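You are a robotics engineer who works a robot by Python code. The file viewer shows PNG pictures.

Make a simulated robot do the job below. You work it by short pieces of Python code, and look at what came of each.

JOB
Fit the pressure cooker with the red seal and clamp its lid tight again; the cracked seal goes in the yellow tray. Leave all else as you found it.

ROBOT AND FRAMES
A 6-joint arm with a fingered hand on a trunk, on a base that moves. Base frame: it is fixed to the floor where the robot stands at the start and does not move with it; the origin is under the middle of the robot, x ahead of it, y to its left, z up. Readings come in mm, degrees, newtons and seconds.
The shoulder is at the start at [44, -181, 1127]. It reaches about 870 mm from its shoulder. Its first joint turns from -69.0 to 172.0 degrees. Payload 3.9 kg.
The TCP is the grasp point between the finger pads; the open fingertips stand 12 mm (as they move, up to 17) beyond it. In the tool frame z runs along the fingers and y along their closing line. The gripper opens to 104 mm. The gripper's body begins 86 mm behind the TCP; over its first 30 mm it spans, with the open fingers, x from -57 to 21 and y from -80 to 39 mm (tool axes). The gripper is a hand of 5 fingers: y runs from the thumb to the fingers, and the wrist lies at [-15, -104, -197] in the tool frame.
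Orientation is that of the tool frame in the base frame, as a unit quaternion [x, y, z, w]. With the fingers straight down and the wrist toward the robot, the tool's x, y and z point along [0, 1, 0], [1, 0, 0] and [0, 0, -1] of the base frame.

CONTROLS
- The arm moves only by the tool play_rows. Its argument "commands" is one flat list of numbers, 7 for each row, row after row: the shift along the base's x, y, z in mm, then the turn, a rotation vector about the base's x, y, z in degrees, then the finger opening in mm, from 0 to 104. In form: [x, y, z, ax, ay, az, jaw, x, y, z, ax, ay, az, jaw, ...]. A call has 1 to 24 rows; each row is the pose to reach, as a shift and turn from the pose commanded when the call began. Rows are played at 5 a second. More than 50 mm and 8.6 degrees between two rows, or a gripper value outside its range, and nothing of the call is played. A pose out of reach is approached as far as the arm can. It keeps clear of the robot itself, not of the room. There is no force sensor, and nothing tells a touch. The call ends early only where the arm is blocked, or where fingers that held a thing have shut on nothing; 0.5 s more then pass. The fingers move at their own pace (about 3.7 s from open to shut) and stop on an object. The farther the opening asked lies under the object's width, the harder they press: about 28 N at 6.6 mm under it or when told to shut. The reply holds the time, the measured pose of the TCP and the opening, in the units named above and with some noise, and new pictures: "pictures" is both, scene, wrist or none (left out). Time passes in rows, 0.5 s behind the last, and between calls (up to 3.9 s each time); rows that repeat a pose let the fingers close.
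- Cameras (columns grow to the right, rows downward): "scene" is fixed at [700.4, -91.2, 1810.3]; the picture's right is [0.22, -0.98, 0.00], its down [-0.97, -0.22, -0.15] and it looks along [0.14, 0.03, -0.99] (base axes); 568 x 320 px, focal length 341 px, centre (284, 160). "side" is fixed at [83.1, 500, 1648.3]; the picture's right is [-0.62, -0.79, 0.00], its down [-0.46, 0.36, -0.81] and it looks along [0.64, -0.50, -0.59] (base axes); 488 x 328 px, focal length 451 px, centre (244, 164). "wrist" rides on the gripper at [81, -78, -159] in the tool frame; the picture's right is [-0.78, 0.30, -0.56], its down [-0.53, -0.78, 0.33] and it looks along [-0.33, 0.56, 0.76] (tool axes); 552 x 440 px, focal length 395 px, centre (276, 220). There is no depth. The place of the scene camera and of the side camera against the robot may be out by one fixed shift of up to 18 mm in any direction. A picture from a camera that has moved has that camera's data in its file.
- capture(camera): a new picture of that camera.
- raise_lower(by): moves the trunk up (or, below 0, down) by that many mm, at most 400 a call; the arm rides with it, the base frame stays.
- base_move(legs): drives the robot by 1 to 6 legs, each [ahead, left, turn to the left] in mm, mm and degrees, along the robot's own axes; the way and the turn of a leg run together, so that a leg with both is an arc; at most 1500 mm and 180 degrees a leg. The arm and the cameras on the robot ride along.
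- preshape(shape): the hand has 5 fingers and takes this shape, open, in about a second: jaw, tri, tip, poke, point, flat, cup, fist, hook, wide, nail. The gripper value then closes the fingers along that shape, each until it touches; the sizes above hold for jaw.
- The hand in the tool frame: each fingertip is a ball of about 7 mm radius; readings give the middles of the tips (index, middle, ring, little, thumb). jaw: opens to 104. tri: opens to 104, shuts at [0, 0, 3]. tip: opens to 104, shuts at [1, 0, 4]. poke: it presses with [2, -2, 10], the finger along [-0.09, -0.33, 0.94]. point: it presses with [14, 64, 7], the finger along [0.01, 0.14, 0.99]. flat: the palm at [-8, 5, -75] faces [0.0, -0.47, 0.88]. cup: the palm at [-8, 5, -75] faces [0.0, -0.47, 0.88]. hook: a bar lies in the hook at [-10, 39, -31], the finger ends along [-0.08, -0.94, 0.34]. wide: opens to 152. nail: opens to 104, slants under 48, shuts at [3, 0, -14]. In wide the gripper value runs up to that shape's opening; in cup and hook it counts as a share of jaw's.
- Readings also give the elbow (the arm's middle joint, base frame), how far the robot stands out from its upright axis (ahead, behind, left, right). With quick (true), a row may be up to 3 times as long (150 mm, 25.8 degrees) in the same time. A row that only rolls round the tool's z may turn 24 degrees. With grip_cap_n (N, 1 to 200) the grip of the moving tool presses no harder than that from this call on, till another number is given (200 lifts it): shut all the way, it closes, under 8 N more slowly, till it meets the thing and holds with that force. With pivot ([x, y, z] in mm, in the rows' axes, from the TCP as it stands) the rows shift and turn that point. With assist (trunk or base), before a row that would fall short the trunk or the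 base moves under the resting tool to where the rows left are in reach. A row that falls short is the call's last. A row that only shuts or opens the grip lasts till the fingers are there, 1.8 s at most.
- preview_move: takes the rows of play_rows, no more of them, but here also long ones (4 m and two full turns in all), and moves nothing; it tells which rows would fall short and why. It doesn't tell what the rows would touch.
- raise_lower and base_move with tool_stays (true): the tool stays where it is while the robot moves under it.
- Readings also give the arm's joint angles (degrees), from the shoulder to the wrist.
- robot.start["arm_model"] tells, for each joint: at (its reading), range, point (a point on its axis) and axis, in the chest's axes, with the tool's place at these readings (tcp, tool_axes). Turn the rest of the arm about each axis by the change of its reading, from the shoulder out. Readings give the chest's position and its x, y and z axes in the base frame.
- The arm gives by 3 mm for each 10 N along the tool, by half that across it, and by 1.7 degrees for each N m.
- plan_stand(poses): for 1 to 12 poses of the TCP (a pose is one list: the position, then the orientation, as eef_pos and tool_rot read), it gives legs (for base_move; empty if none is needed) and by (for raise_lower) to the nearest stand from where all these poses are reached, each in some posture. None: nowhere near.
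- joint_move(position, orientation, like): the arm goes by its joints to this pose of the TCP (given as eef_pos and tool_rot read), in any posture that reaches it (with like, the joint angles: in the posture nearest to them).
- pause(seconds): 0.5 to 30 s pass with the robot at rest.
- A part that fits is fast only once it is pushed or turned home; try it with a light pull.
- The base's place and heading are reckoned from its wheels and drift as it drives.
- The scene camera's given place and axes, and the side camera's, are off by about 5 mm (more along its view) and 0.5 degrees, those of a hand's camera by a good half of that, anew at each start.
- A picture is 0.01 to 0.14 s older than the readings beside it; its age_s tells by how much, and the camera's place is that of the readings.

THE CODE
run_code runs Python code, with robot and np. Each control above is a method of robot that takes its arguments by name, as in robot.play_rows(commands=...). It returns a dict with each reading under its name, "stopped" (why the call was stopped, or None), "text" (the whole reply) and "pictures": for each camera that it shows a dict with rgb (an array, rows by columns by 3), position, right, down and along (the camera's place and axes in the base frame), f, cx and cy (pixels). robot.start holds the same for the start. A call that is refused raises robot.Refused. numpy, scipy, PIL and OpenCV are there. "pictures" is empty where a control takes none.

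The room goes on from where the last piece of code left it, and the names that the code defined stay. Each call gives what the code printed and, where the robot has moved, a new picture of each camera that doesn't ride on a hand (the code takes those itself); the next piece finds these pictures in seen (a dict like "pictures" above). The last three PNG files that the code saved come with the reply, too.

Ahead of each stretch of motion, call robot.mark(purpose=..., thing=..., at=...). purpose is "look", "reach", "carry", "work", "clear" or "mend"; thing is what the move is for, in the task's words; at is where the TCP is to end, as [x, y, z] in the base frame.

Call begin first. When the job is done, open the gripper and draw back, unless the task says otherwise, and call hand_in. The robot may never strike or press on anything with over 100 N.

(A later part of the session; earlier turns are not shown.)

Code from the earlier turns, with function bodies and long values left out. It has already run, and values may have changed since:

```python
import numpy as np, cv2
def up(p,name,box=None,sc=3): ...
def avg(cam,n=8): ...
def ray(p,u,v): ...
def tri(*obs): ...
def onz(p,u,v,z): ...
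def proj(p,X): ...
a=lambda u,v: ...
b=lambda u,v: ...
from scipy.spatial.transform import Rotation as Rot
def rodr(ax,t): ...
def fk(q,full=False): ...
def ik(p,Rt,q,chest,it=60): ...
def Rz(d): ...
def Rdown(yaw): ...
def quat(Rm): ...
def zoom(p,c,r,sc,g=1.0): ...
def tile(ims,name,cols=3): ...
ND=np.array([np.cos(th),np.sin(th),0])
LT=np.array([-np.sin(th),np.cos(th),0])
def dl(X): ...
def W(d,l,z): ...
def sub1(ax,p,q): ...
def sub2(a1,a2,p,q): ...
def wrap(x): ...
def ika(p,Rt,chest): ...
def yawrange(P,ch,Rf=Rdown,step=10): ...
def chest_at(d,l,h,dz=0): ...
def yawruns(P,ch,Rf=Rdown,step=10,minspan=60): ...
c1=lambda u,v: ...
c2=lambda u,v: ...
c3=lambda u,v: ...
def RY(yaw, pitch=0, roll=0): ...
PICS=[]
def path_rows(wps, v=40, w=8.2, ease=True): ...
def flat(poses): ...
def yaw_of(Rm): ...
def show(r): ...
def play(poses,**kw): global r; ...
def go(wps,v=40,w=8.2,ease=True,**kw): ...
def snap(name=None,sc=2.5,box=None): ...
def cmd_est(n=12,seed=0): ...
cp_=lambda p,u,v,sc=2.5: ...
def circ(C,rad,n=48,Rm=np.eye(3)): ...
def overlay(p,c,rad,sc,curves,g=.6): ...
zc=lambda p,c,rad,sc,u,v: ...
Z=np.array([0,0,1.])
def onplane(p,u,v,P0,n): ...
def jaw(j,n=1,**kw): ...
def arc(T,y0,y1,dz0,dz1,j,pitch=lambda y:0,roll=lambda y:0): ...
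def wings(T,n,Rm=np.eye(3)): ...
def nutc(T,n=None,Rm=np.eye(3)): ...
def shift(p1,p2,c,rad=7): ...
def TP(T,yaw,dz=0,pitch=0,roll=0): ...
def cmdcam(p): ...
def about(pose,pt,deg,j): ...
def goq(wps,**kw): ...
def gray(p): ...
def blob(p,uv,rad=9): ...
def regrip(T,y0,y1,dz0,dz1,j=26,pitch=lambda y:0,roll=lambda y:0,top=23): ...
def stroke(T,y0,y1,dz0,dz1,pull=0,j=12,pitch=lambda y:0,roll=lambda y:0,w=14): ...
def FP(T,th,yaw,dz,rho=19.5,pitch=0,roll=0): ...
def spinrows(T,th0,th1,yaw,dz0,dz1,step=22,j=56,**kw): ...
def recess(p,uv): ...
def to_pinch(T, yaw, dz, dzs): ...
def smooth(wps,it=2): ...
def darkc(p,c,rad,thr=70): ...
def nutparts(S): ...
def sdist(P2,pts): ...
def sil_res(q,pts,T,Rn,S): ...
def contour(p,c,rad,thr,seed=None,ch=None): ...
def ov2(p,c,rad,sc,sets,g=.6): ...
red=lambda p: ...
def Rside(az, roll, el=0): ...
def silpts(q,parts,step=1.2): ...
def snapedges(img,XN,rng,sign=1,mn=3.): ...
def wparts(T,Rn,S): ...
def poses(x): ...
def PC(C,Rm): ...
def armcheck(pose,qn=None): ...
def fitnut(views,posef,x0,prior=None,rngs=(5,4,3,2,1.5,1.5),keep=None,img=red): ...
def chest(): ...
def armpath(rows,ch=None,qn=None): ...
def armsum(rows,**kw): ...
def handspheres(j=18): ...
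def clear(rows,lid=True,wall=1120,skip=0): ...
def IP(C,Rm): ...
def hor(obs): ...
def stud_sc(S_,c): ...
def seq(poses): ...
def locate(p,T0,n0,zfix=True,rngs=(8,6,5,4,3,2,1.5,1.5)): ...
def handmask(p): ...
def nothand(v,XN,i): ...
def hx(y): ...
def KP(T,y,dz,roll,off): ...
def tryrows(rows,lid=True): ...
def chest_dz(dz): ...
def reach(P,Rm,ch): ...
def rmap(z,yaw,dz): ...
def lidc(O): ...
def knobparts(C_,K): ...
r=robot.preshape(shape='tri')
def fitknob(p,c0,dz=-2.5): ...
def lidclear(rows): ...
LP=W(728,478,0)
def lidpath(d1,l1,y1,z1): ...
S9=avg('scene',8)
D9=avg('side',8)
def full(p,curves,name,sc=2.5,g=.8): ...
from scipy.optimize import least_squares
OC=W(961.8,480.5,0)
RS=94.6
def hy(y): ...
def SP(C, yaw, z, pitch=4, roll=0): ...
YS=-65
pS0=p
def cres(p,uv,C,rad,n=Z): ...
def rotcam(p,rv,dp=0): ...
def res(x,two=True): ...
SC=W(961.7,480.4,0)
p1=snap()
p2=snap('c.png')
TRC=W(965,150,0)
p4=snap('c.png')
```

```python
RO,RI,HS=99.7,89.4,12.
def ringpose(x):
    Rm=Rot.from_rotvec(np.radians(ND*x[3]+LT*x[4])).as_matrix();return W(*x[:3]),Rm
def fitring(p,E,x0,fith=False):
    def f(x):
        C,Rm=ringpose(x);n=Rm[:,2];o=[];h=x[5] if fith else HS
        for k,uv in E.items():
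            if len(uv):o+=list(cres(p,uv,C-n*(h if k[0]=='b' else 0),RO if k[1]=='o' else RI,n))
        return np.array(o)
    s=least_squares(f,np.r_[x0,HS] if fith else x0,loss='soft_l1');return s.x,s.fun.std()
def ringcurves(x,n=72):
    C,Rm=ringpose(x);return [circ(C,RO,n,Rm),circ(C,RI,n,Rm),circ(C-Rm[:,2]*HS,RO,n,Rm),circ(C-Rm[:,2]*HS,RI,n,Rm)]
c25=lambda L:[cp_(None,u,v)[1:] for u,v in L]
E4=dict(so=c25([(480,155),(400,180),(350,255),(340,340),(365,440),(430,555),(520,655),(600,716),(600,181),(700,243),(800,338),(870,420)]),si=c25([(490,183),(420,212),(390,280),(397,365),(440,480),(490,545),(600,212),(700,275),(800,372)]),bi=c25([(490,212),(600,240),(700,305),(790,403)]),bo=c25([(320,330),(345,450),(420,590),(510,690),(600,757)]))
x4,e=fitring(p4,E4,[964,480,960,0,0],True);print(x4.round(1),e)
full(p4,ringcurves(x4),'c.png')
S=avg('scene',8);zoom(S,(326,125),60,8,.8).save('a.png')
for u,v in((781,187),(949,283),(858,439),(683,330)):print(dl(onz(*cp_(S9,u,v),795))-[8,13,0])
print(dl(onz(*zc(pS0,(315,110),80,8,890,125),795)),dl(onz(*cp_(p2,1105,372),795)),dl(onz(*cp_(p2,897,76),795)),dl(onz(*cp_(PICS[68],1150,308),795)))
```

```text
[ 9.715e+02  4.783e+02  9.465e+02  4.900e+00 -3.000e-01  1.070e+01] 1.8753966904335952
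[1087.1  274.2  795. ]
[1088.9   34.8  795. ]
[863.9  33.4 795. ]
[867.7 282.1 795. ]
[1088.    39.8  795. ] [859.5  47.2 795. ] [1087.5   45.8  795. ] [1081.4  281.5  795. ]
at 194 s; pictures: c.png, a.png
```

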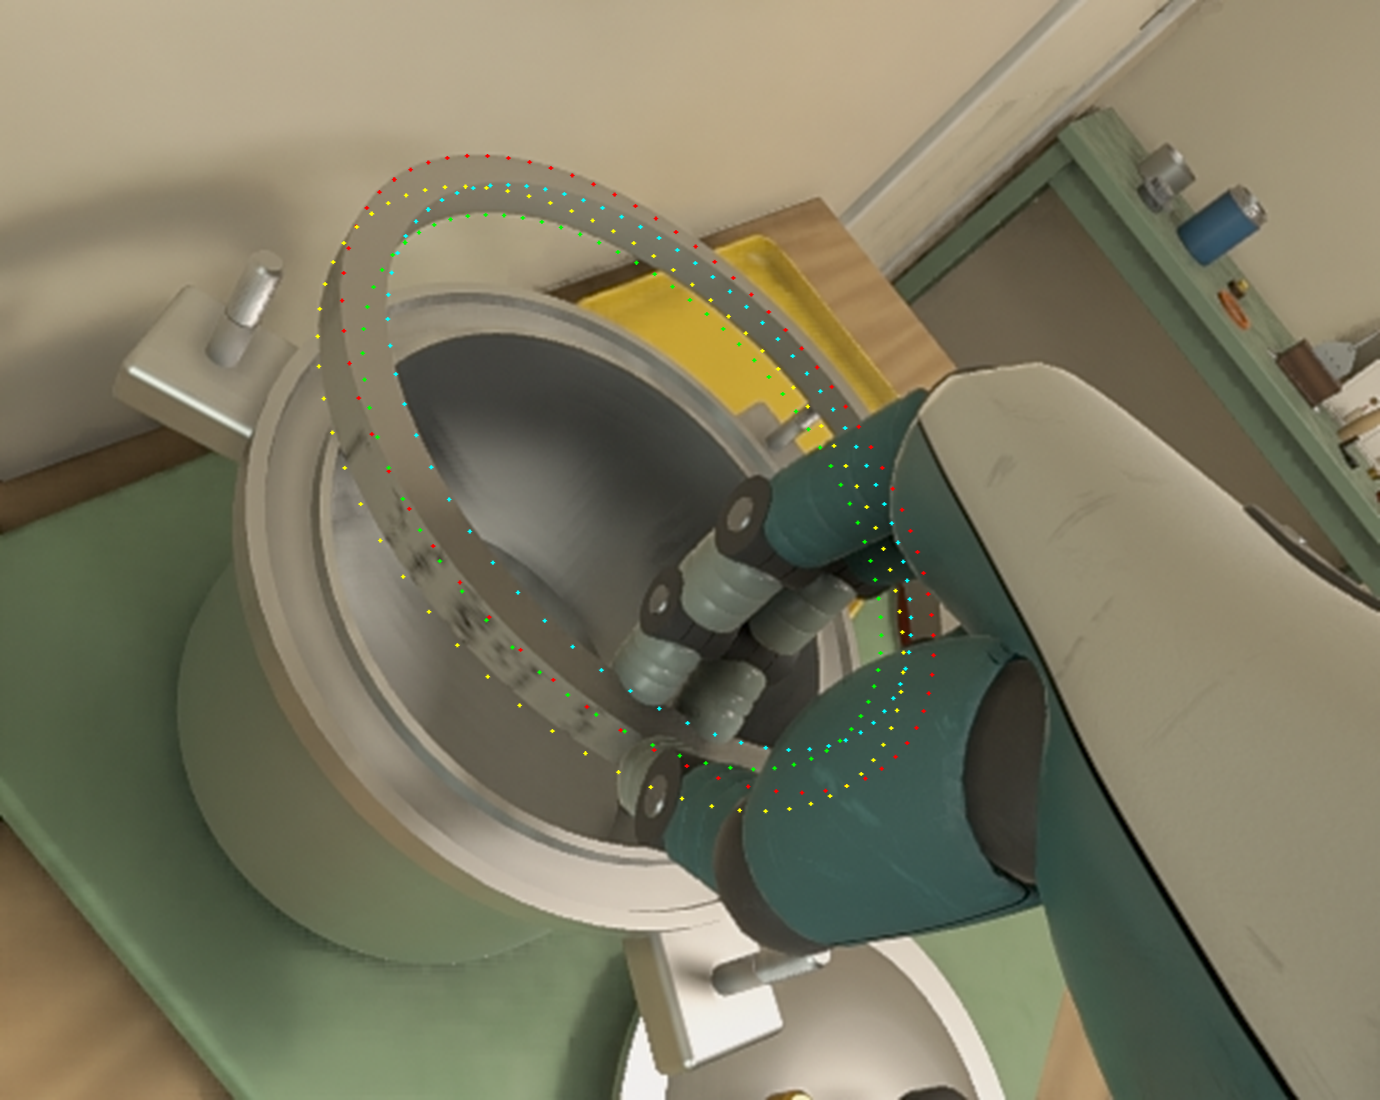

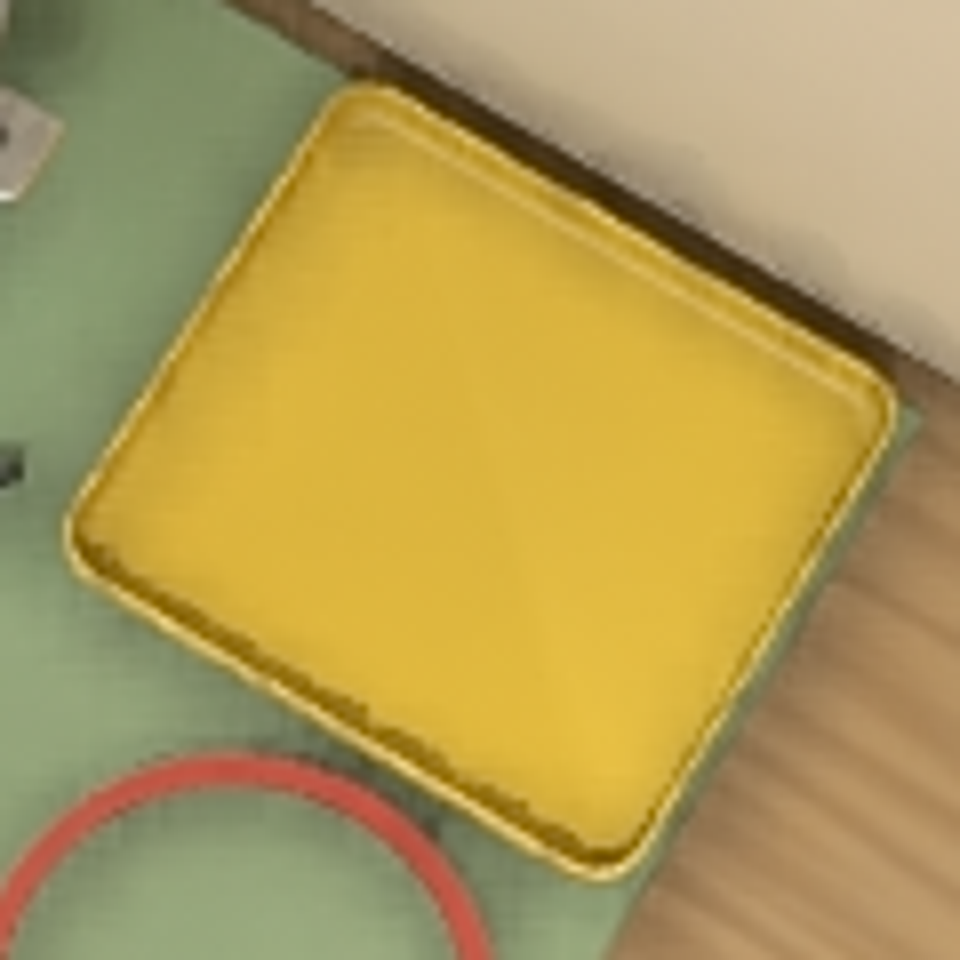

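```python
ST=dict(A=W(1067,539.3,930.3),B=W(858.6,541.2,929.5),C=W(961.2,360.8,930.3))
def flexring(x,c,yaw,n=360):
    # x: dx,dy,dz,yaw,roll,slope0,slope_end ; c pinch centre ; returns top-outer, top-inner, bottom-outer, bottom-inner
    ph=np.linspace(0,2*np.pi,n+1);ey=hy(yaw+x[3]);ex=hy(yaw+x[3]+90)
    Rr=Rot.from_rotvec(ey*np.radians(x[4])).as_matrix();ex=Rr@ex;ez=Rr@Z
    us=np.linspace(-10,200,211);t=np.clip(us/190,0,1);sl=np.radians(x[5]+(x[6]-x[5])*(1-(1-t)**2.5))
    Y=np.cumsum(np.cos(sl));Y-=Y[10];H=np.cumsum(np.sin(sl));H-=H[10];out=[]
    for rad,h in((RO,0),(RI,0),(RO,-HS),(RI,-HS)):
        u=RS-rad*np.cos(ph);v=rad*np.sin(ph);s_=np.interp(u,us,sl)
        out.append(c+W(*x[:3])+np.outer(v,ex)+np.outer(np.interp(u,us,Y)-h*np.sin(s_),ey)+np.outer(np.interp(u,us,H)+h*np.cos(s_),ez))
    return out
def pdist(uv,Q):
    Q=np.array(Q,float);A=uv[:-1];B=uv[1:]-A;d=Q[:,None]-A[None];t=np.clip((d*B).sum(2)/(B*B).sum(1),0,1);e=d-t[...,None]*B;D=np.linalg.norm(e,axis=2);i=D.argmin(1);k=np.arange(len(Q))
    return D[k,i]*np.sign(B[i,0]*e[k,i,1]-B[i,1]*e[k,i,0])
def fitflex(p,E,c,yaw,x0=(0,0,1,0,0,0,-8)):
    def f(x):
        cv=flexring(x,c,yaw);return np.r_[np.concatenate([pdist(proj(p,cv[['so','si','bo','bi'].index(k)]),E[k]) for k in E if len(E[k])]),(x[:3]-np.array(x0[:3]))/1.5]
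    s=least_squares(f,x0,loss='soft_l1');return s.x,s.fun.std()
pc=lambda p:p['cmd']['p']+p['cmd']['R']@[0,0,3.2]
x4,e=fitflex(p4,E4,pc(p4),YS);cv=flexring(x4,pc(p4),YS,72);print(x4.round(1),e,'lowest',cv[2][:,2].min(),'centre',dl(cv[0][:-1].mean(0)))
full(p4,cv,'c.png')
def clear2(rows):
    best={}
    for pp,Rm,j in rows:
        H=np.r_[handspheres(max(j,10)),[[20+f*65,-72-13*f,-155-13*f,12] for f in np.linspace(0,1,6)]];X=pp+H[:,:3]@Rm.T;rr=H[:,3]
        cyl=lambda C,R_,z0,z1:np.hypot(np.maximum(np.linalg.norm((X-C)[:,:2],axis=1)-R_,0),np.maximum(np.maximum(X[:,2]-z1,z0-X[:,2]),0))-rr
        d,l=X@ND-974,X@LT-160;a,b=np.abs(d)-113,np.abs(l)-122;sd=np.hypot(np.maximum(a,0),np.maximum(b,0))+np.minimum(np.maximum(a,b),0)
        D=dict(pot=cyl(OC,106,770,898),stud=np.min([cyl(s,4,880,931) for s in ST.values()],0),lug=np.min([cyl(s,21,872,890) for s in ST.values()],0),tray=np.hypot(np.maximum(np.abs(sd)-2,0),np.maximum(X[:,2]-795,0))-rr,wall=1119-X@ND-rr,lid=np.minimum(cyl(LP,135,770,795),np.minimum(cyl(LP,75,770,830),cyl(LP,22,770,850))))
        for k,v in D.items():
            if k not in best or v.min()<best[k][0]:best[k]=(round(float(v.min())),int(v.argmin()))
    return best
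TRC=W(974,153,0)
for yw in(-60,-50,-45,-40,-30):
    for pt in(3,11):
        q=np.array([9,41,0,65,0,-71,86.]);s=''
        for z in(786,850,900,950,980):
            o=armpath([(*SP(TRC,yw,z,pt),0)],qn=q)[0];q=o[0];s+=f' z{z}: e{o[1]:.0f} q1 {q[0]:.0f} q2 {q[1]:.0f}'
        print(yw,pt,clear2([(*SP(TRC,yw,786,pt),16)]),s)
```

```text
[ 1.1 -1.3 -3.2  3.   0.8  0.  -6.9] 2.038797319793452 lowest 929.9657138534138 centre [970.2 481.6 951.9]
-60 3 {'pot': (32, 27), 'stud': (-3, 27), 'lug': (38, 27), 'tray': (10, 6), 'wall': (141, 27), 'lid': (126, 7)}  z786: e0 q1 11 q2 41 z850: e0 q1 7 q2 48 z900: e0 q1 5 q2 55 z950: e0 q1 4 q2 62 z980: e0 q1 3 q2 67
-60 11 {'pot': (15, 27), 'stud': (-2, 27), 'lug': (23, 27), 'tray': (9, 6), 'wall': (152, 27), 'lid': (114, 25)}  z786: e0 q1 9 q2 38 z850: e0 q1 6 q2 45 z900: e0 q1 4 q2 51 z950: e0 q1 3 q2 58 z980: e0 q1 2 q2 63
-50 3 {'pot': (37, 27), 'stud': (21, 27), 'lug': (42, 27), 'tray': (22, 6), 'wall': (170, 3), 'lid': (125, 7)}  z786: e0 q1 1 q2 46 z850: e0 q1 -6 q2 56 z900: e0 q1 -14 q2 69 z950: e31 q1 -8 q2 71 z980: e50 q1 -4 q2 71
-50 11 {'pot': (19, 27), 'stud': (30, 27), 'lug': (36, 27), 'tray': (17, 7), 'wall': (176, 2), 'lid': (113, 8)}  z786: e0 q1 -1 q2 43 z850: e0 q1 -7 q2 53 z900: e0 q1 -14 q2 64 z950: e32 q1 -25 q2 83 z980: e51 q1 -20 q2 83
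-45 3 {'pot': (43, 27), 'stud': (37, 27), 'lug': (50, 27), 'tray': (14, 6), 'wall': (175, 3), 'lid': (126, 7)}  z786: e0 q1 -4 q2 49 z850: e0 q1 -13 q2 62 z900: e16 q1 -33 q2 86 z950: e66 q1 -29 q2 90 z980: e85 q1 -24 q2 91
-45 11 {'pot': (28, 27), 'stud': (47, 27), 'lug': (48, 27), 'tray': (13, 6), 'wall': (181, 2), 'lid': (115, 8)}  z786: e0 q1 -6 q2 46 z850: e0 q1 -15 q2 58 z900: e7 q1 -30 q2 78 z950: e67 q1 -26 q2 83 z980: e88 q1 -21 q2 83
-40 3 {'pot': (53, 27), 'stud': (54, 27), 'lug': (61, 27), 'tray': (7, 6), 'wall': (180, 3), 'lid': (130, 7)}  z786: e0 q1 -9 q2 52 z850: e0 q1 -22 q2 68 z900: e50 q1 -20 q2 72 z950: e103 q1 -14 q2 73 z980: e123 q1 -9 q2 73
-40 11 {'pot': (41, 27), 'stud': (66, 27), 'lug': (62, 27), 'tray': (5, 6), 'wall': (186, 2), 'lid': (118, 8)}  z786: e0 q1 -12 q2 49 z850: e0 q1 -23 q2 64 z900: e47 q1 -37 q2 84 z950: e99 q1 -36 q2 90 z980: e121 q1 -30 q2 90
-30 3 {'pot': (78, 27), 'stud': (88, 27), 'lug': (88, 27), 'tray': (-5, 6), 'wall': (189, 3), 'lid': (140, 7)}  z786: e0 q1 -19 q2 58 z850: e34 q1 -45 q2 85 z900: e105 q1 -48 q2 95 z950: e176 q1 -10 q2 70 z980: e187 q1 -4 q2 70
-30 11 {'pot': (73, 27), 'stud': (102, 27), 'lug': (94, 27), 'tray': (-7, 6), 'wall': (194, 2), 'lid': (125, 27)}  z786: e0 q1 -22 q2 55 z850: e21 q1 -39 q2 75 z900: e125 q1 -44 q2 86 z950: e172 q1 -43 q2 93 z980: e142 q1 -36 q2 93
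at 194 s; pictures: c.png
```

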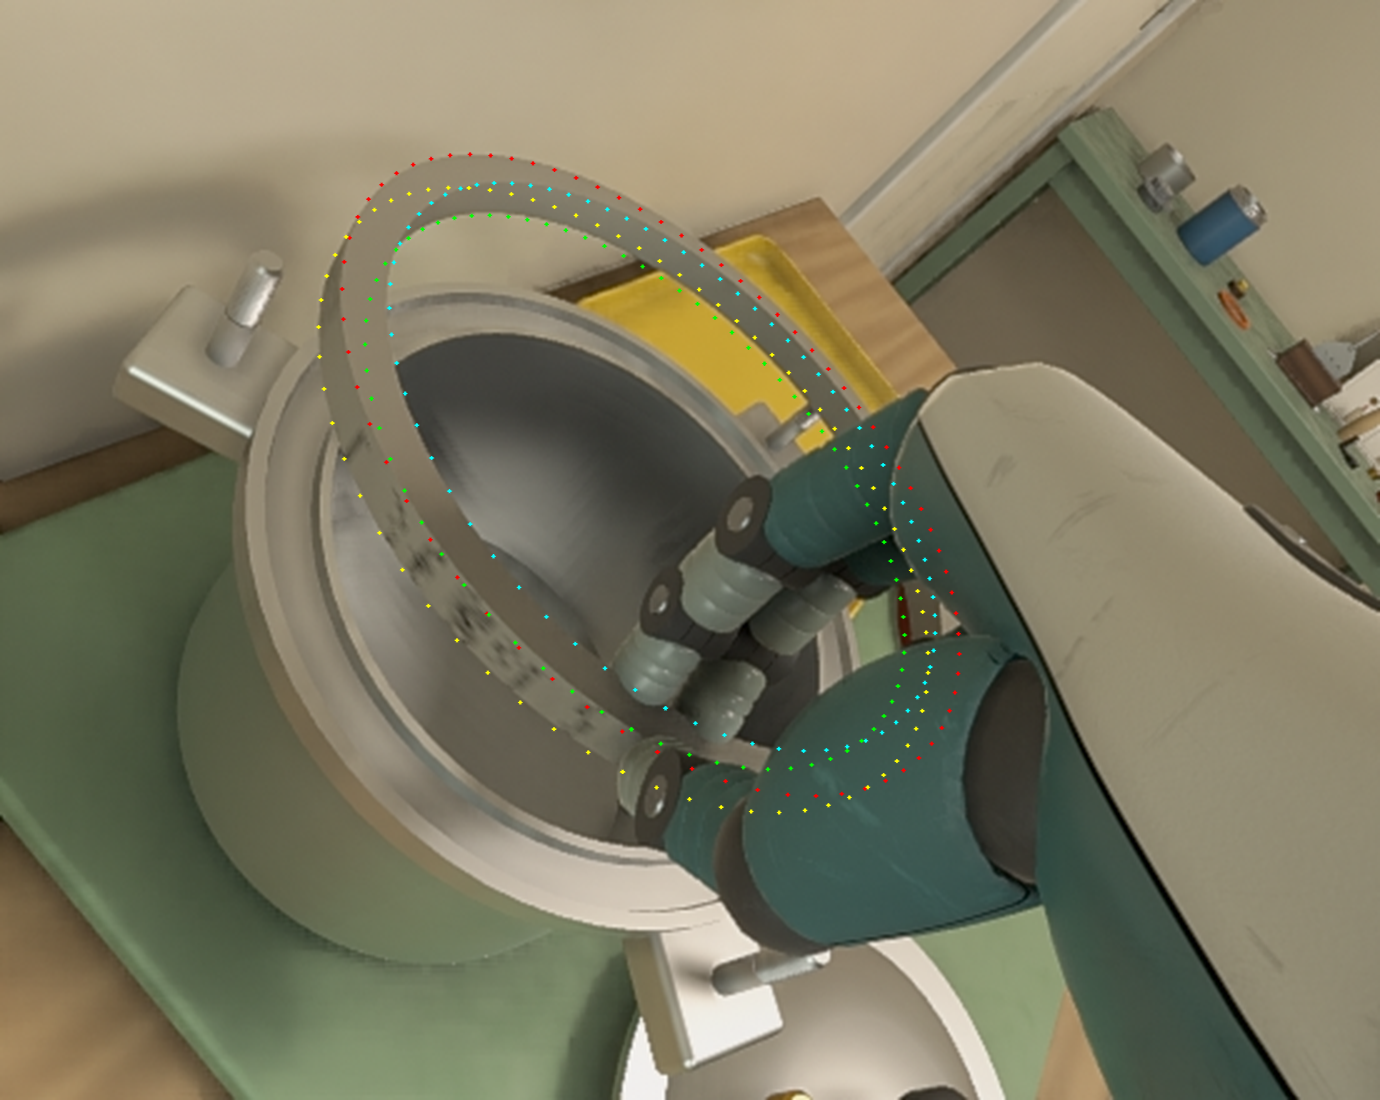

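```python
S4=avg('scene',10);D4=avg('side',10)
tile([zoom(S4,(229,54),48,7,.8),zoom(D4,(128,160),48,7,.8),zoom(S9,(229,54),48,7,.8),zoom(D9,(128,160),48,7,.8)],'a.png',2)
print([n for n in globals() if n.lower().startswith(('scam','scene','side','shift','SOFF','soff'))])
for P_ in (S9,D9):
    print([ (proj(P_,s)).round(1) for s in ST.values()])
```

```text
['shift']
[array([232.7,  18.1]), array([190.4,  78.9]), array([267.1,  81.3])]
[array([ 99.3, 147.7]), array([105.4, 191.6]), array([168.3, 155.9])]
at 194 s; pictures: a.png
```

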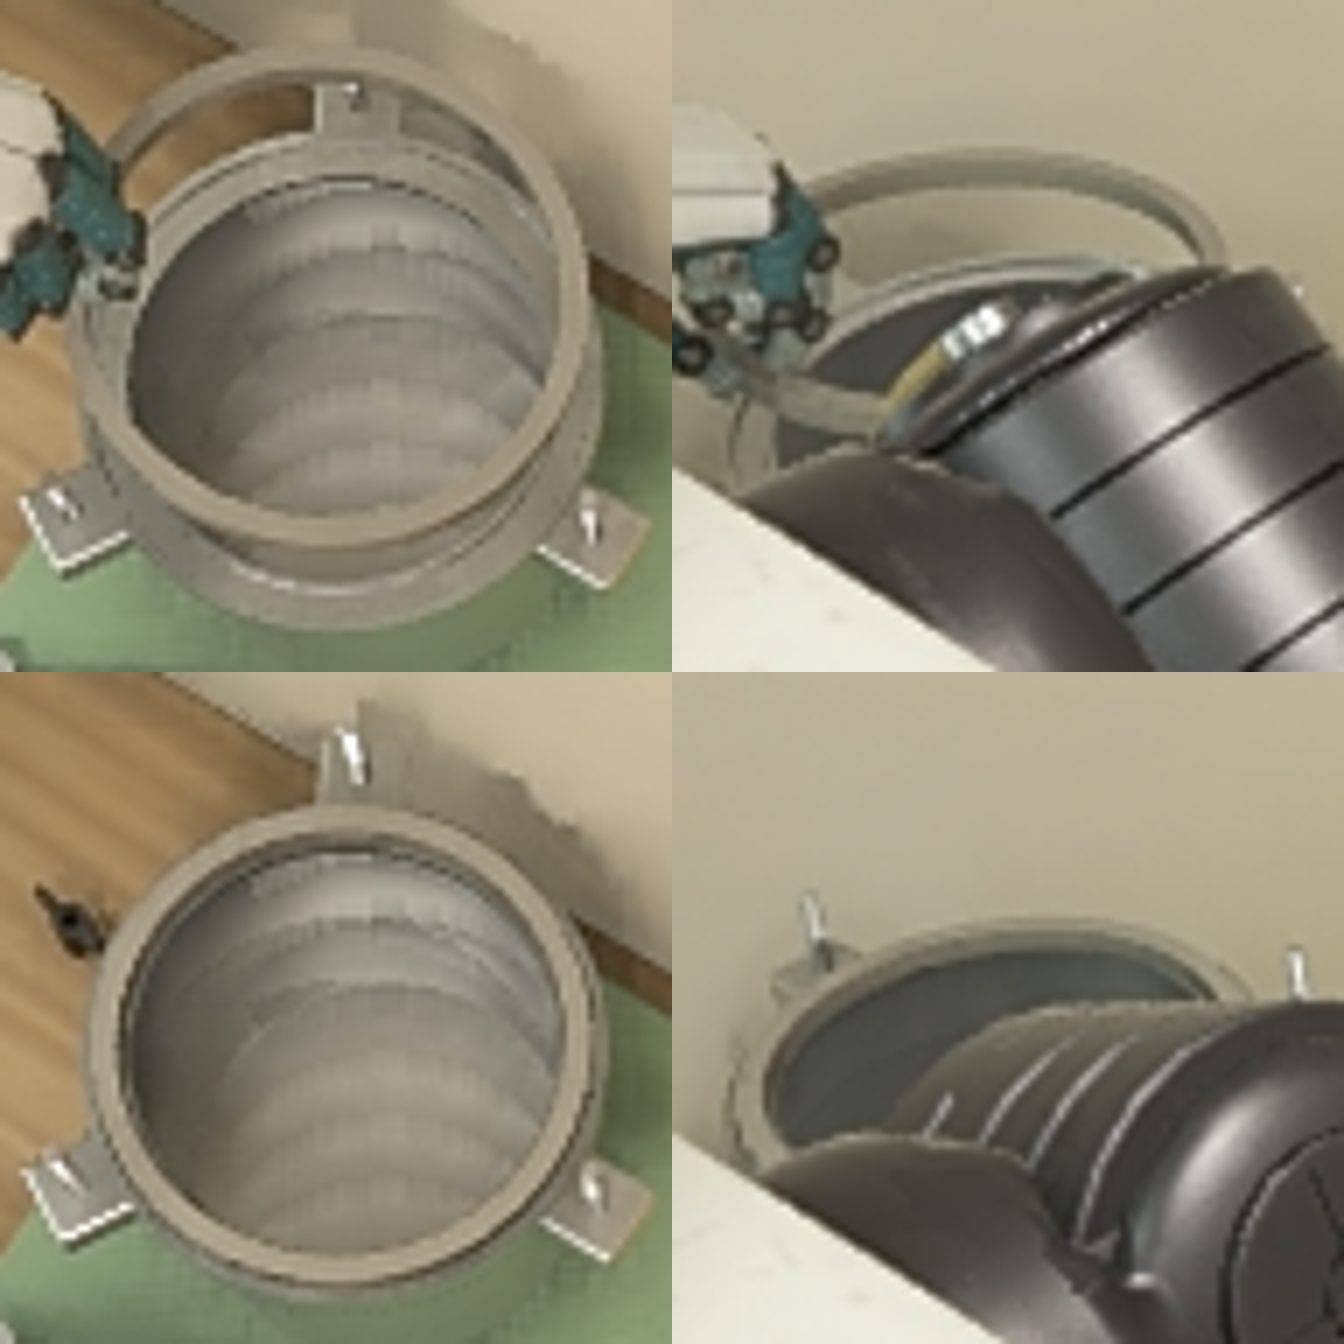

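```python
TRC=W(971,154,0)
wp=[(*SP(W(968,478,0),YS,988,11),0,14),(*SP(W(980,400,0),YS,988,11),0,26),(*SP(W(985,260,0),YS,980,11),0,34),(*SP(W(980,165,0),-63,965,11),0,32),(*SP(TRC+ND*3,-55,890,11),0,28),(*SP(TRC,-51,850,11),0,22),(*SP(TRC,-51,832,11),0,14)]
rows=path_rows(smooth(wp));tryrows(rows,False);print(clear2(rows))
play(rows);print(r['fingertips'])
p5=snap('c.png');S5=avg('scene',8);D5=avg('side',8);tile([zoom(S5,(326,125),60,6,.8),zoom(D5,(238,175),60,6,.8)],'a.png',2)
```

```text
19 {'pot': (56, 5), 'wall': (124, 27), 'floor': (49, 5), 'lugs': (56, 27)} maxerr 0.0 q [-5, 49, 0, 81, 1, -71, 89] elbow [ 510.  260. 1045.] fore [786. 360. 963.] wrist [ 811.  327. 1009.] minq5 71 dq [7. 6. 0. 3. 7. 5. 3.] q2max 54.0 every row is in reach
fingertips at the last pose, as now be
{'pot': (61, 5), 'stud': (42, 5), 'lug': (76, 27), 'tray': (45, 6), 'wall': (123, 27), 'lid': (133, 7)}
t 199.2 stopped None cmd [911.1 228.  835.1] yaw -51.0 err [-0.2 -0.5  0.9] [-0.2 -0.1 -0.1] open 6.3
   q [-5.5, 49.6, 0.0, 82.6, 0.7, -72.4, 90.2] elbow [ 507.7  255.9 1046.4] trunk [-366.0, 91.0] tips [7.9, 10.2, 3.8] [-0.7, -10.4, 1.6]
[[7.9, 10.2, 3.8], [-14.5, 7.3, 2.1], [-24.9, -3.9, -64.5], [-36.7, -4.7, -69.8], [-0.7, -10.4, 1.6]]
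pic 74 cam in cmd tool [  81.2  -78.  -160.2] [-0.3349  0.5569  0.7601] [-0.7779  0.2917 -0.5565]
at 199 s; pictures: scene, side, c.png, a.png
```

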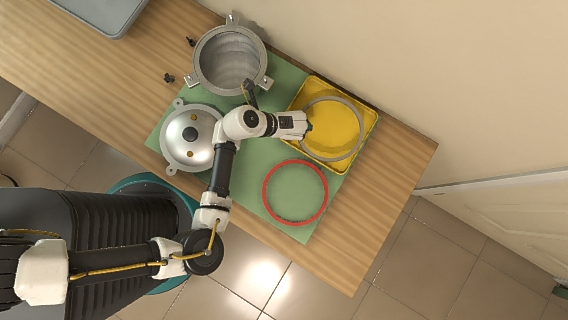

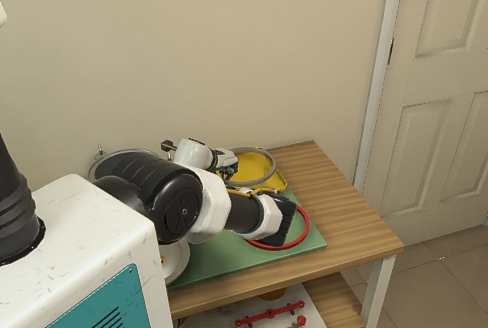

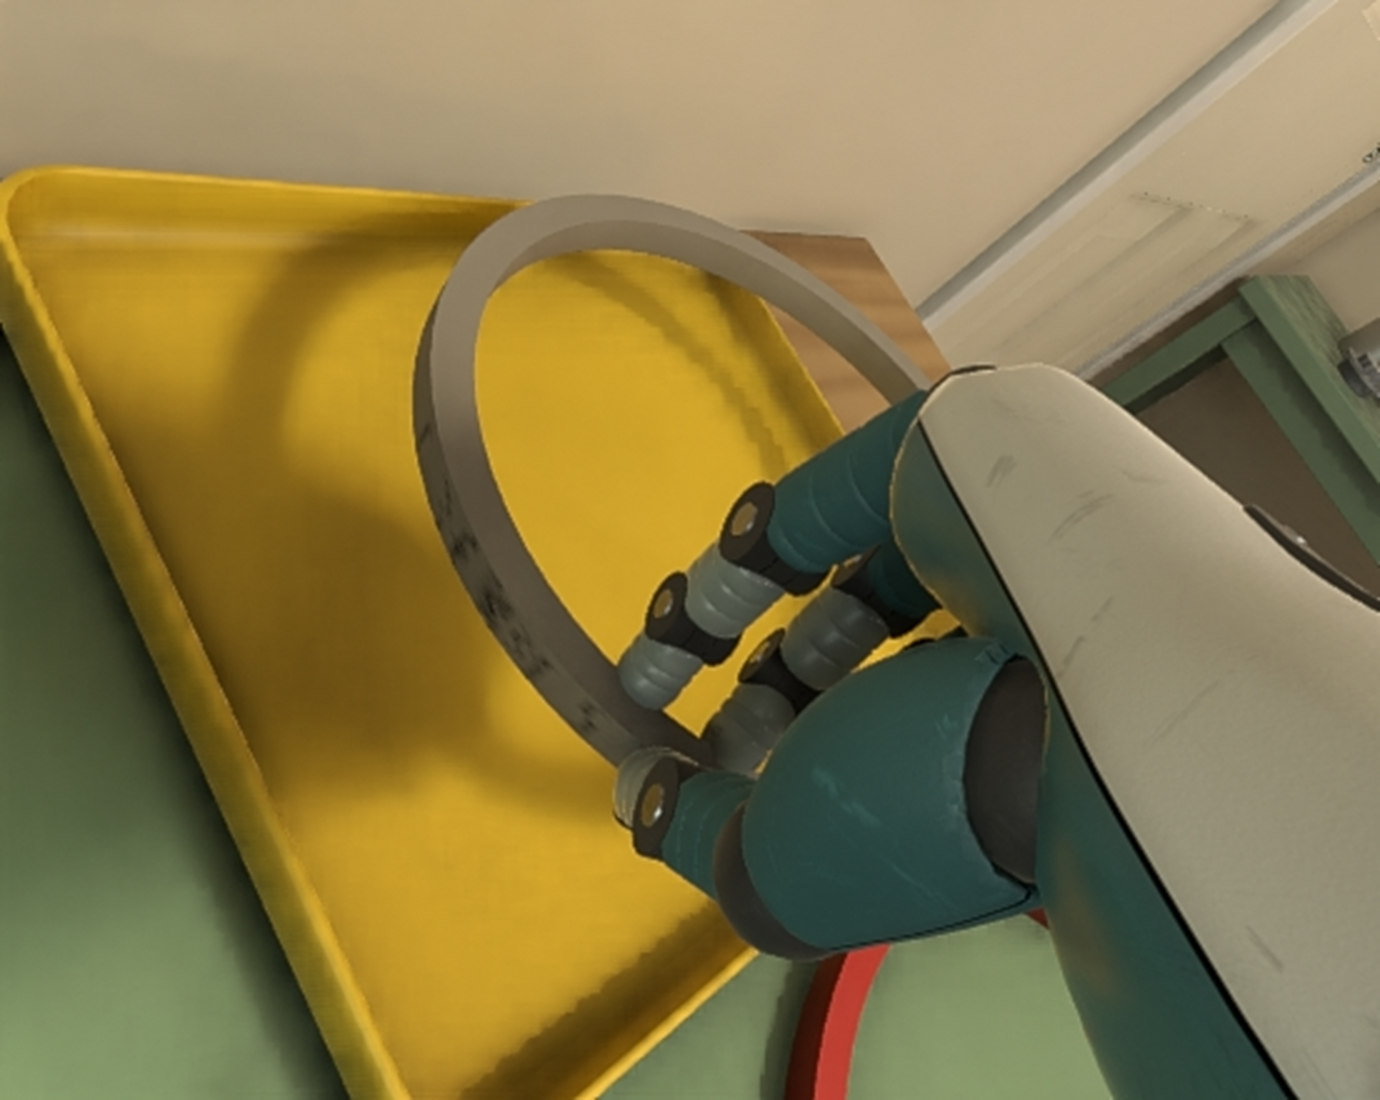

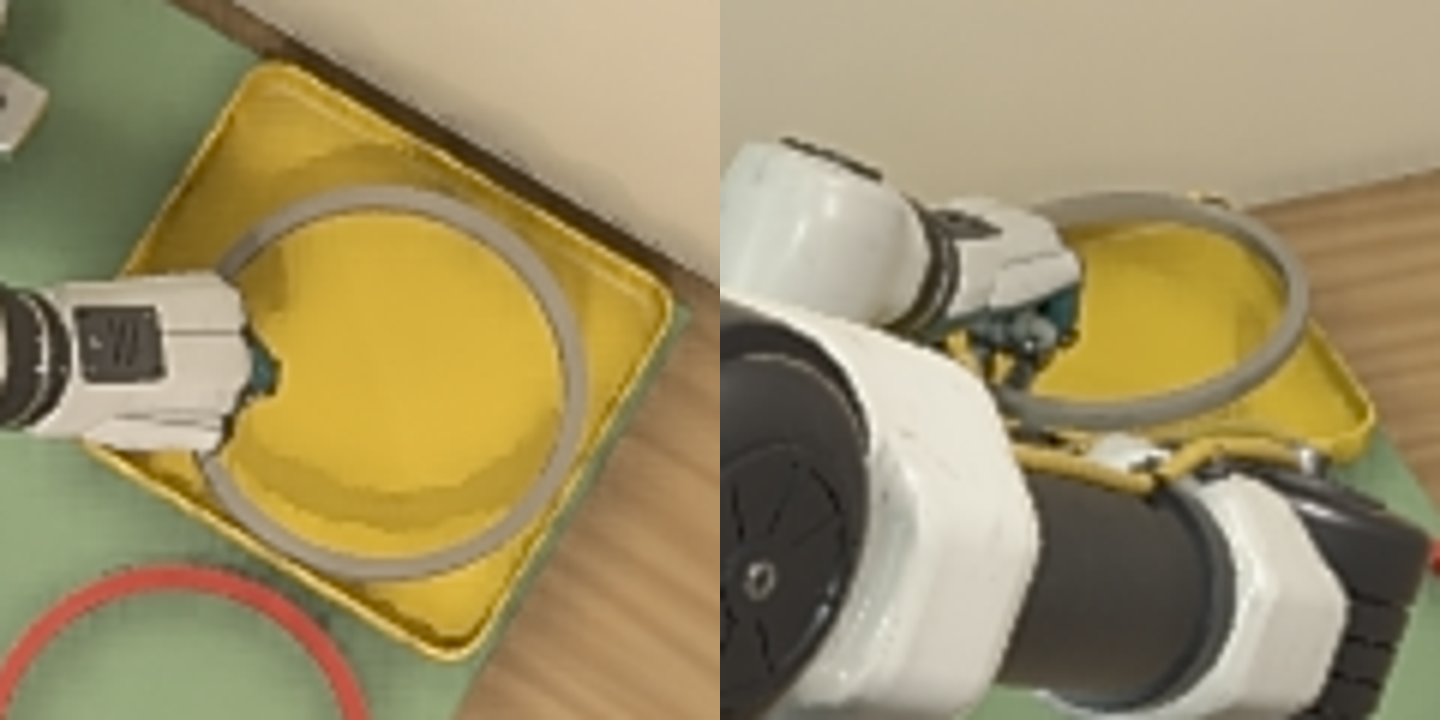

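```python
a_=onz(*zc(S5,(326,125),60,6,388,383),820);b_=onz(*zc(S5,(326,125),60,6,362,361),795);d=b_-a_;d[2]=0;print(dl(a_),dl(b_),dl(d))
T2=TRC+d-LT*3
rows=path_rows(smooth([(*SP(T2,-51,828,11),0,9),(*SP(T2,-51,800,10),0,11),(*SP(T2,-51,790,8),0,7)]));print(clear2(rows))
if clear2(rows)['stud'][0]>8:
    play(rows);print(r['fingertips'])
    p6=snap('c.png');S6=avg('scene',8);D6=avg('side',8);tile([zoom(S6,(326,125),60,6,.8),zoom(D6,(238,175),60,6,.8)],'a.png',2)
```

```text
[968.8 150.7 820. ] [978.8 168.  795. ] [10.  17.3  0. ]
{'pot': (25, 27), 'stud': (20, 27), 'lug': (38, 27), 'tray': (7, 6), 'wall': (166, 3), 'lid': (113, 8)}
t 201.2 stopped None cmd [921.1 242.2 793.2] yaw -51.0 err [ 0.3 -1.1 -0.6] [-0.  -0.1 -0.3] open 6.2
   q [2.4, 42.2, 0.0, 72.0, -3.1, -67.4, 85.1] elbow [ 519.7  299.2 1018.3] trunk [-366.0, 91.0] tips [7.9, 9.8, 2.6] [-1.2, -9.3, 2.2]
[[7.9, 9.8, 2.6], [-6.9, 9.0, 3.8], [-24.9, -3.9, -64.5], [-36.7, -4.7, -69.8], [-1.2, -9.3, 2.2]]
pic 75 cam in cmd tool [  79.3  -78.7 -158.1] [-0.3339  0.5551  0.7618] [-0.7792  0.2921 -0.5545]
at 201 s; pictures: scene, side, c.png, a.png
```

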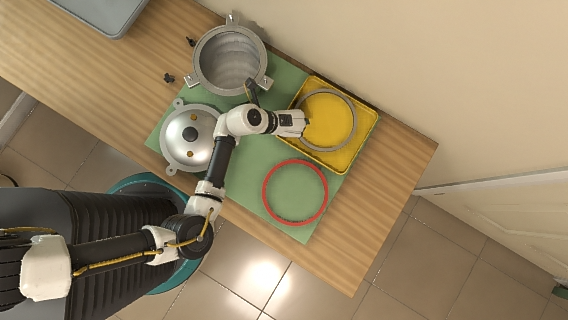

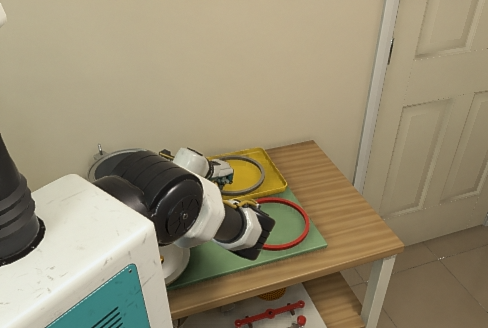

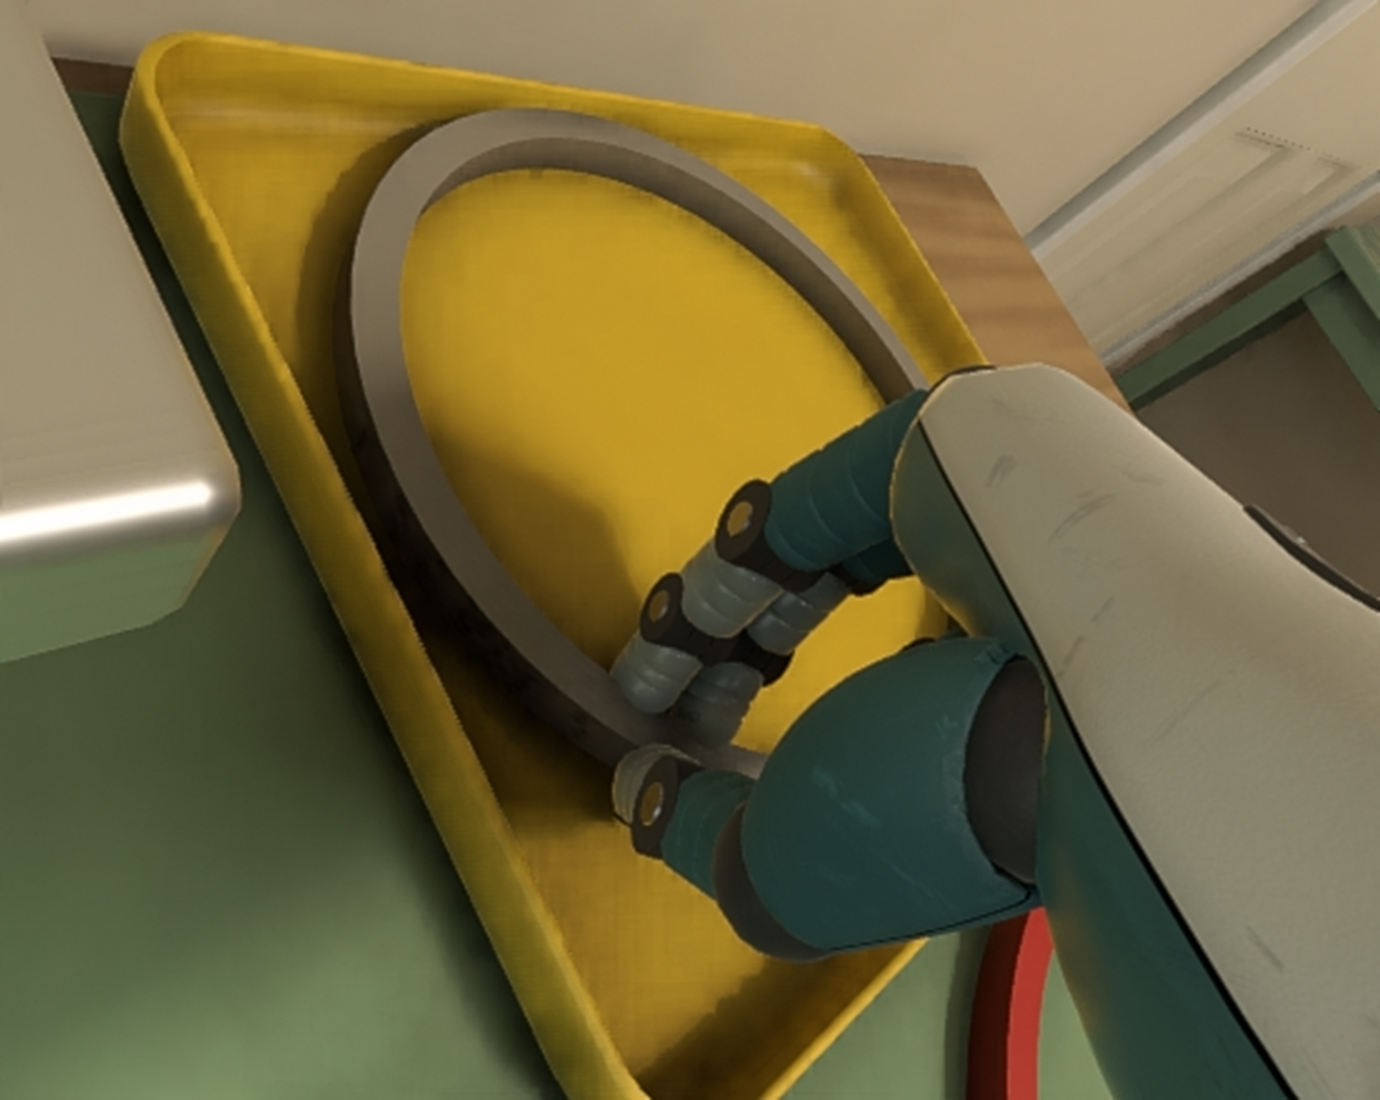

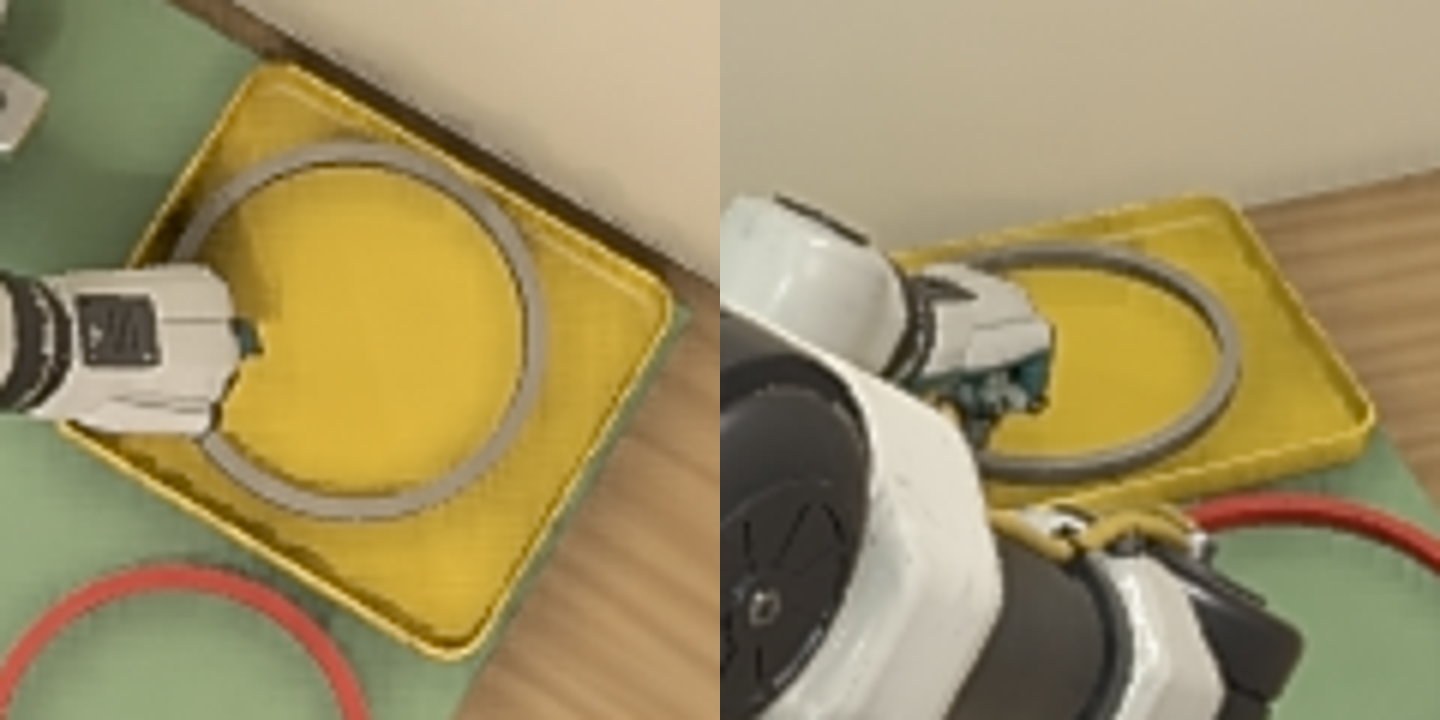

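```python
E6=dict(so=c25([(530,107),(440,127),(375,190),(352,300),(370,410),(430,555),(520,660),(600,719),(650,135),(770,205),(860,300),(925,385)]),si=c25([(540,137),(460,163),(412,230),(400,310),(420,420),(470,530),(550,622),(650,165),(760,225)]),bi=c25([(540,169),(650,192),(760,260),(850,355)]))
x6,e=fitring(p6,E6,[982,170,788,0,0],True);print(x6.round(1),e)
T3=T2+W(-6,-4,0)
zs=785.5
rows=path_rows([(*SP(T3,-51,zs,6),0,5)]);print(clear2(rows))
play(rows)
robot.mark(purpose='clear',thing='cracked seal',at=SP(T3,-51,830,6)[0].tolist())
jaw(20,1,grip_cap_n=200);print(r['fingertips'])
p7=snap('c.png')
```

```text
[ 9.840e+02  1.708e+02  7.870e+02  2.000e-01 -2.000e-01  1.100e+01] 1.0677213677413893
{'pot': (25, 27), 'stud': (19, 27), 'lug': (37, 27), 'tray': (8, 6), 'wall': (167, 3), 'lid': (113, 8)}
t 202.3 stopped None cmd [915.2 238.1 788.7] yaw -51.0 err [1.7 1.2 2.6] [-0.2 -0.4 -0.2] open 5.1
   q [1.2, 43.5, 0.0, 72.7, 0.1, -67.2, 84.8] elbow [ 518.5  294.1 1020.7] trunk [-366.0, 91.0] tips [9.2, 7.7, 3.6] [0.2, -9.7, 2.8]
t 203.7 stopped None cmd [915.2 238.1 788.7] yaw -51.0 err [ 1.9 -0.8  4. ] [-0.4 -0.5 -0.3] open 21.1
   q [1.2, 43.6, 0.0, 72.7, 0.1, -67.3, 84.8] elbow [ 516.7  289.8 1021.8] trunk [-366.0, 91.0] tips [8.4, 17.2, 4.3] [0.3, -18.0, 2.7]
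[[8.4, 17.2, 4.3], [-7.6, 17.1, 4.3], [-25.3, -7.2, -58.1], [-36.0, -7.6, -63.0], [0.3, -18.0, 2.7]]
pic 76 cam in cmd tool [  81.7  -77.6 -161.3] [-0.3315  0.5623  0.7575] [-0.7805  0.2877 -0.5551]
at 204 s; pictures: scene, side, c.png
```

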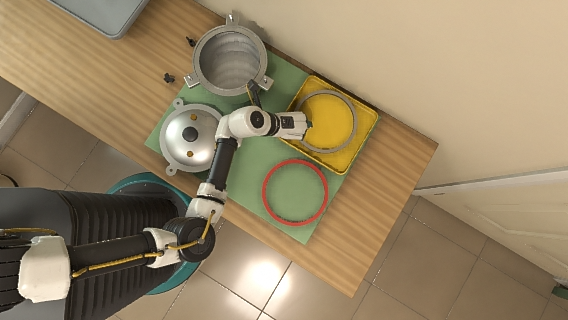

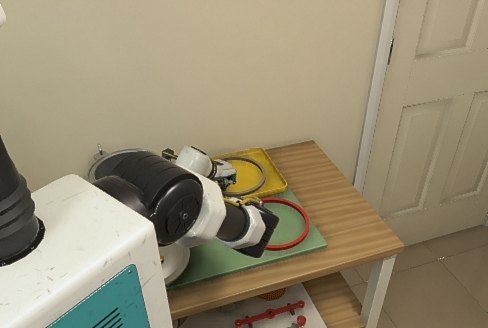

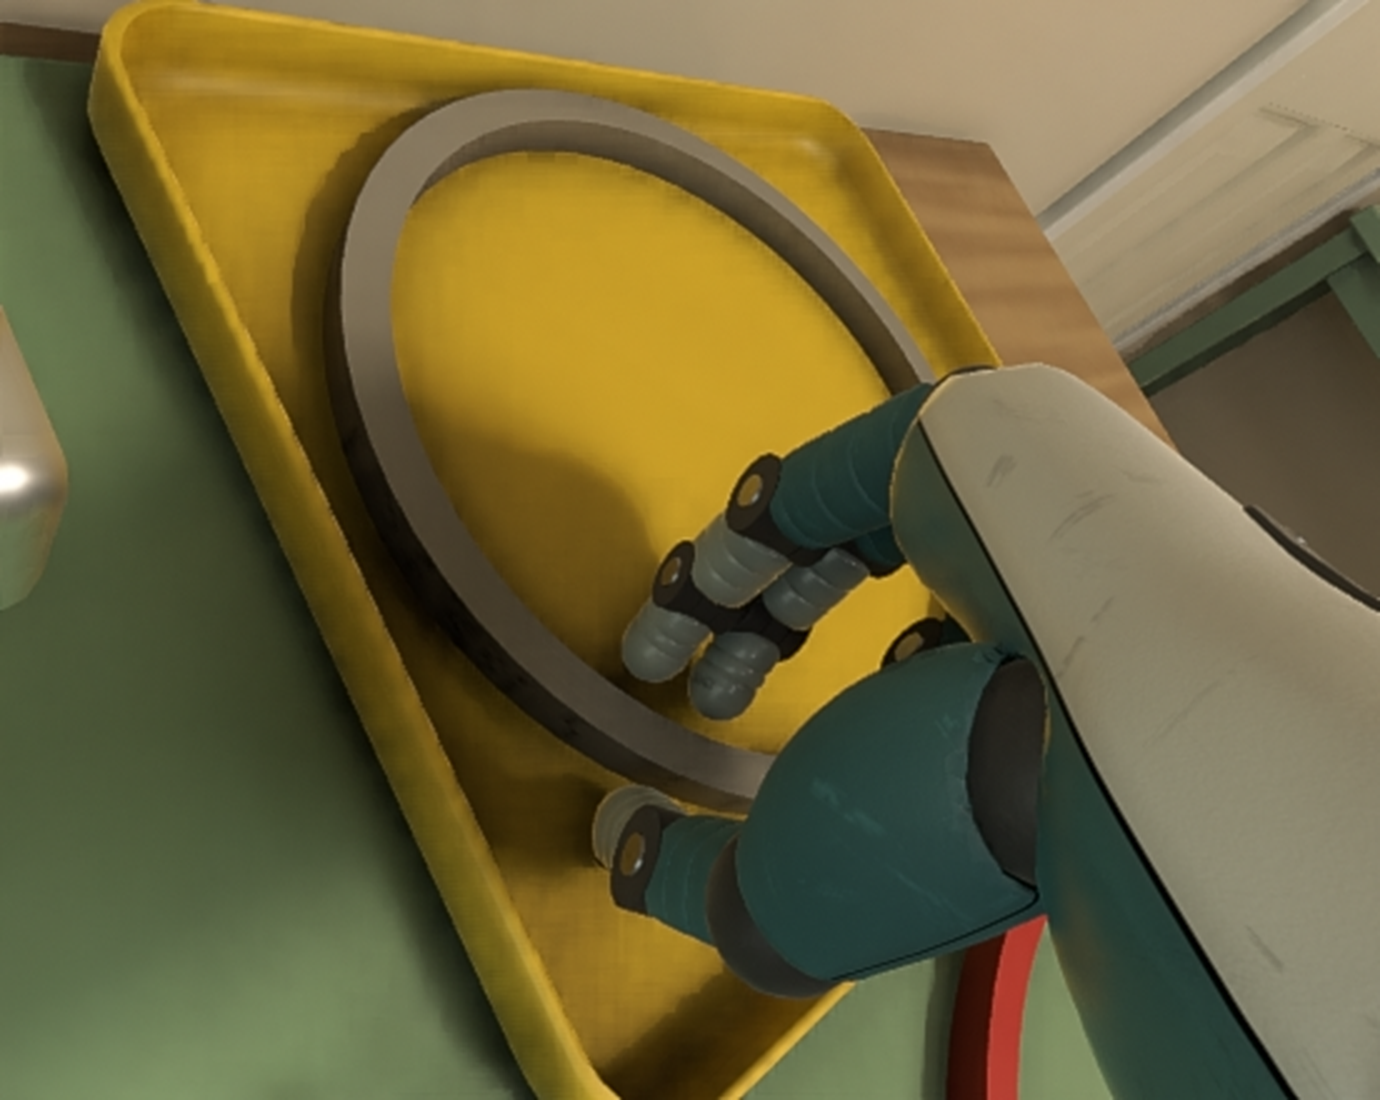

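```python
S7=avg('scene',8)
def redmask(p):
    im=np.asarray(p['rgb'],float);return (im[...,0]-im[...,1]*1.45-10)
m=redmask(S9)>0;m[:150]=0;m[:,:255]=0;m[:,335:]=0;m[232:]=0
vv,uu=np.nonzero(m);X=np.array([dl(onz(S9,u,v,781)) for u,v in zip(uu,vv)])
s=least_squares(lambda x:np.linalg.norm(X[:,:2]-x[:2],axis=1)-x[2],[750,130,95]);print('scene red',s.x.round(1))
print('wrist',[dl(onz(*cp_(p7,u,v),782)) for u,v in((1047,920),(1025,1000),(1018,1095),(1008,937),(982,1020),(974,1095))])
RC=W(s.x[0]-6,s.x[1]-9,0)
for yw in(-85,-90,-95,-100,-110):
    q=np.array([0,50,0,90,0,-71,130.]);s_=''
    for z in(778,800,830,870,900):
        o=armpath([(*SP(RC,yw,z,2.5),0)],qn=q)[0];q=o[0];s_+=f' z{z}: e{o[1]:.0f} {q.round().astype(int)[[0,1,3,6]]}'
    print(yw,s_)
```

```text
scene red [755.2 143.1  94.7]
wrist [array([833.1, 150.7, 782. ]), array([825.1, 173. , 782. ]), array([813.4, 190.6, 782. ]), array([837.8, 167.4, 782. ]), array([830.1, 189.4, 782. ]), array([821.3, 202.7, 782. ])]
-85  z778: e0 [-27  53 102 131] z800: e0 [-33  61 107 138] z830: e18 [-54  91 114 162] z870: e50 [-48  91 119 162] z900: e64 [-43  91 121 162]
-90  z778: e0 [-22  50  98 131] z800: e0 [-26  57 103 136] z830: e0 [-42  80 110 154] z870: e48 [-28  68 115 147] z900: e77 [-24  68 119 150]
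-95  z778: e0 [-17  48  94 131] z800: e0 [-20  54  99 135] z830: e0 [-27  65 105 144] z870: e32 [-40  88 113 161] z900: e60 [-35  88 117 162]
-100  z778: e0 [-12  47  90 131] z800: e0 [-15  51  95 135] z830: e0 [-20  60 101 141] z870: e16 [-34  83 109 157] z900: e42 [-30  84 113 159]
-110  z778: e0 [ -3  44  81 133] z800: e0 [ -5  48  85 135] z830: e0 [ -8  53  91 139] z870: e0 [-14  64  99 147] z900: e1 [-26  84 104 159]
at 204 s; pictures: none, as the robot has not moved
```

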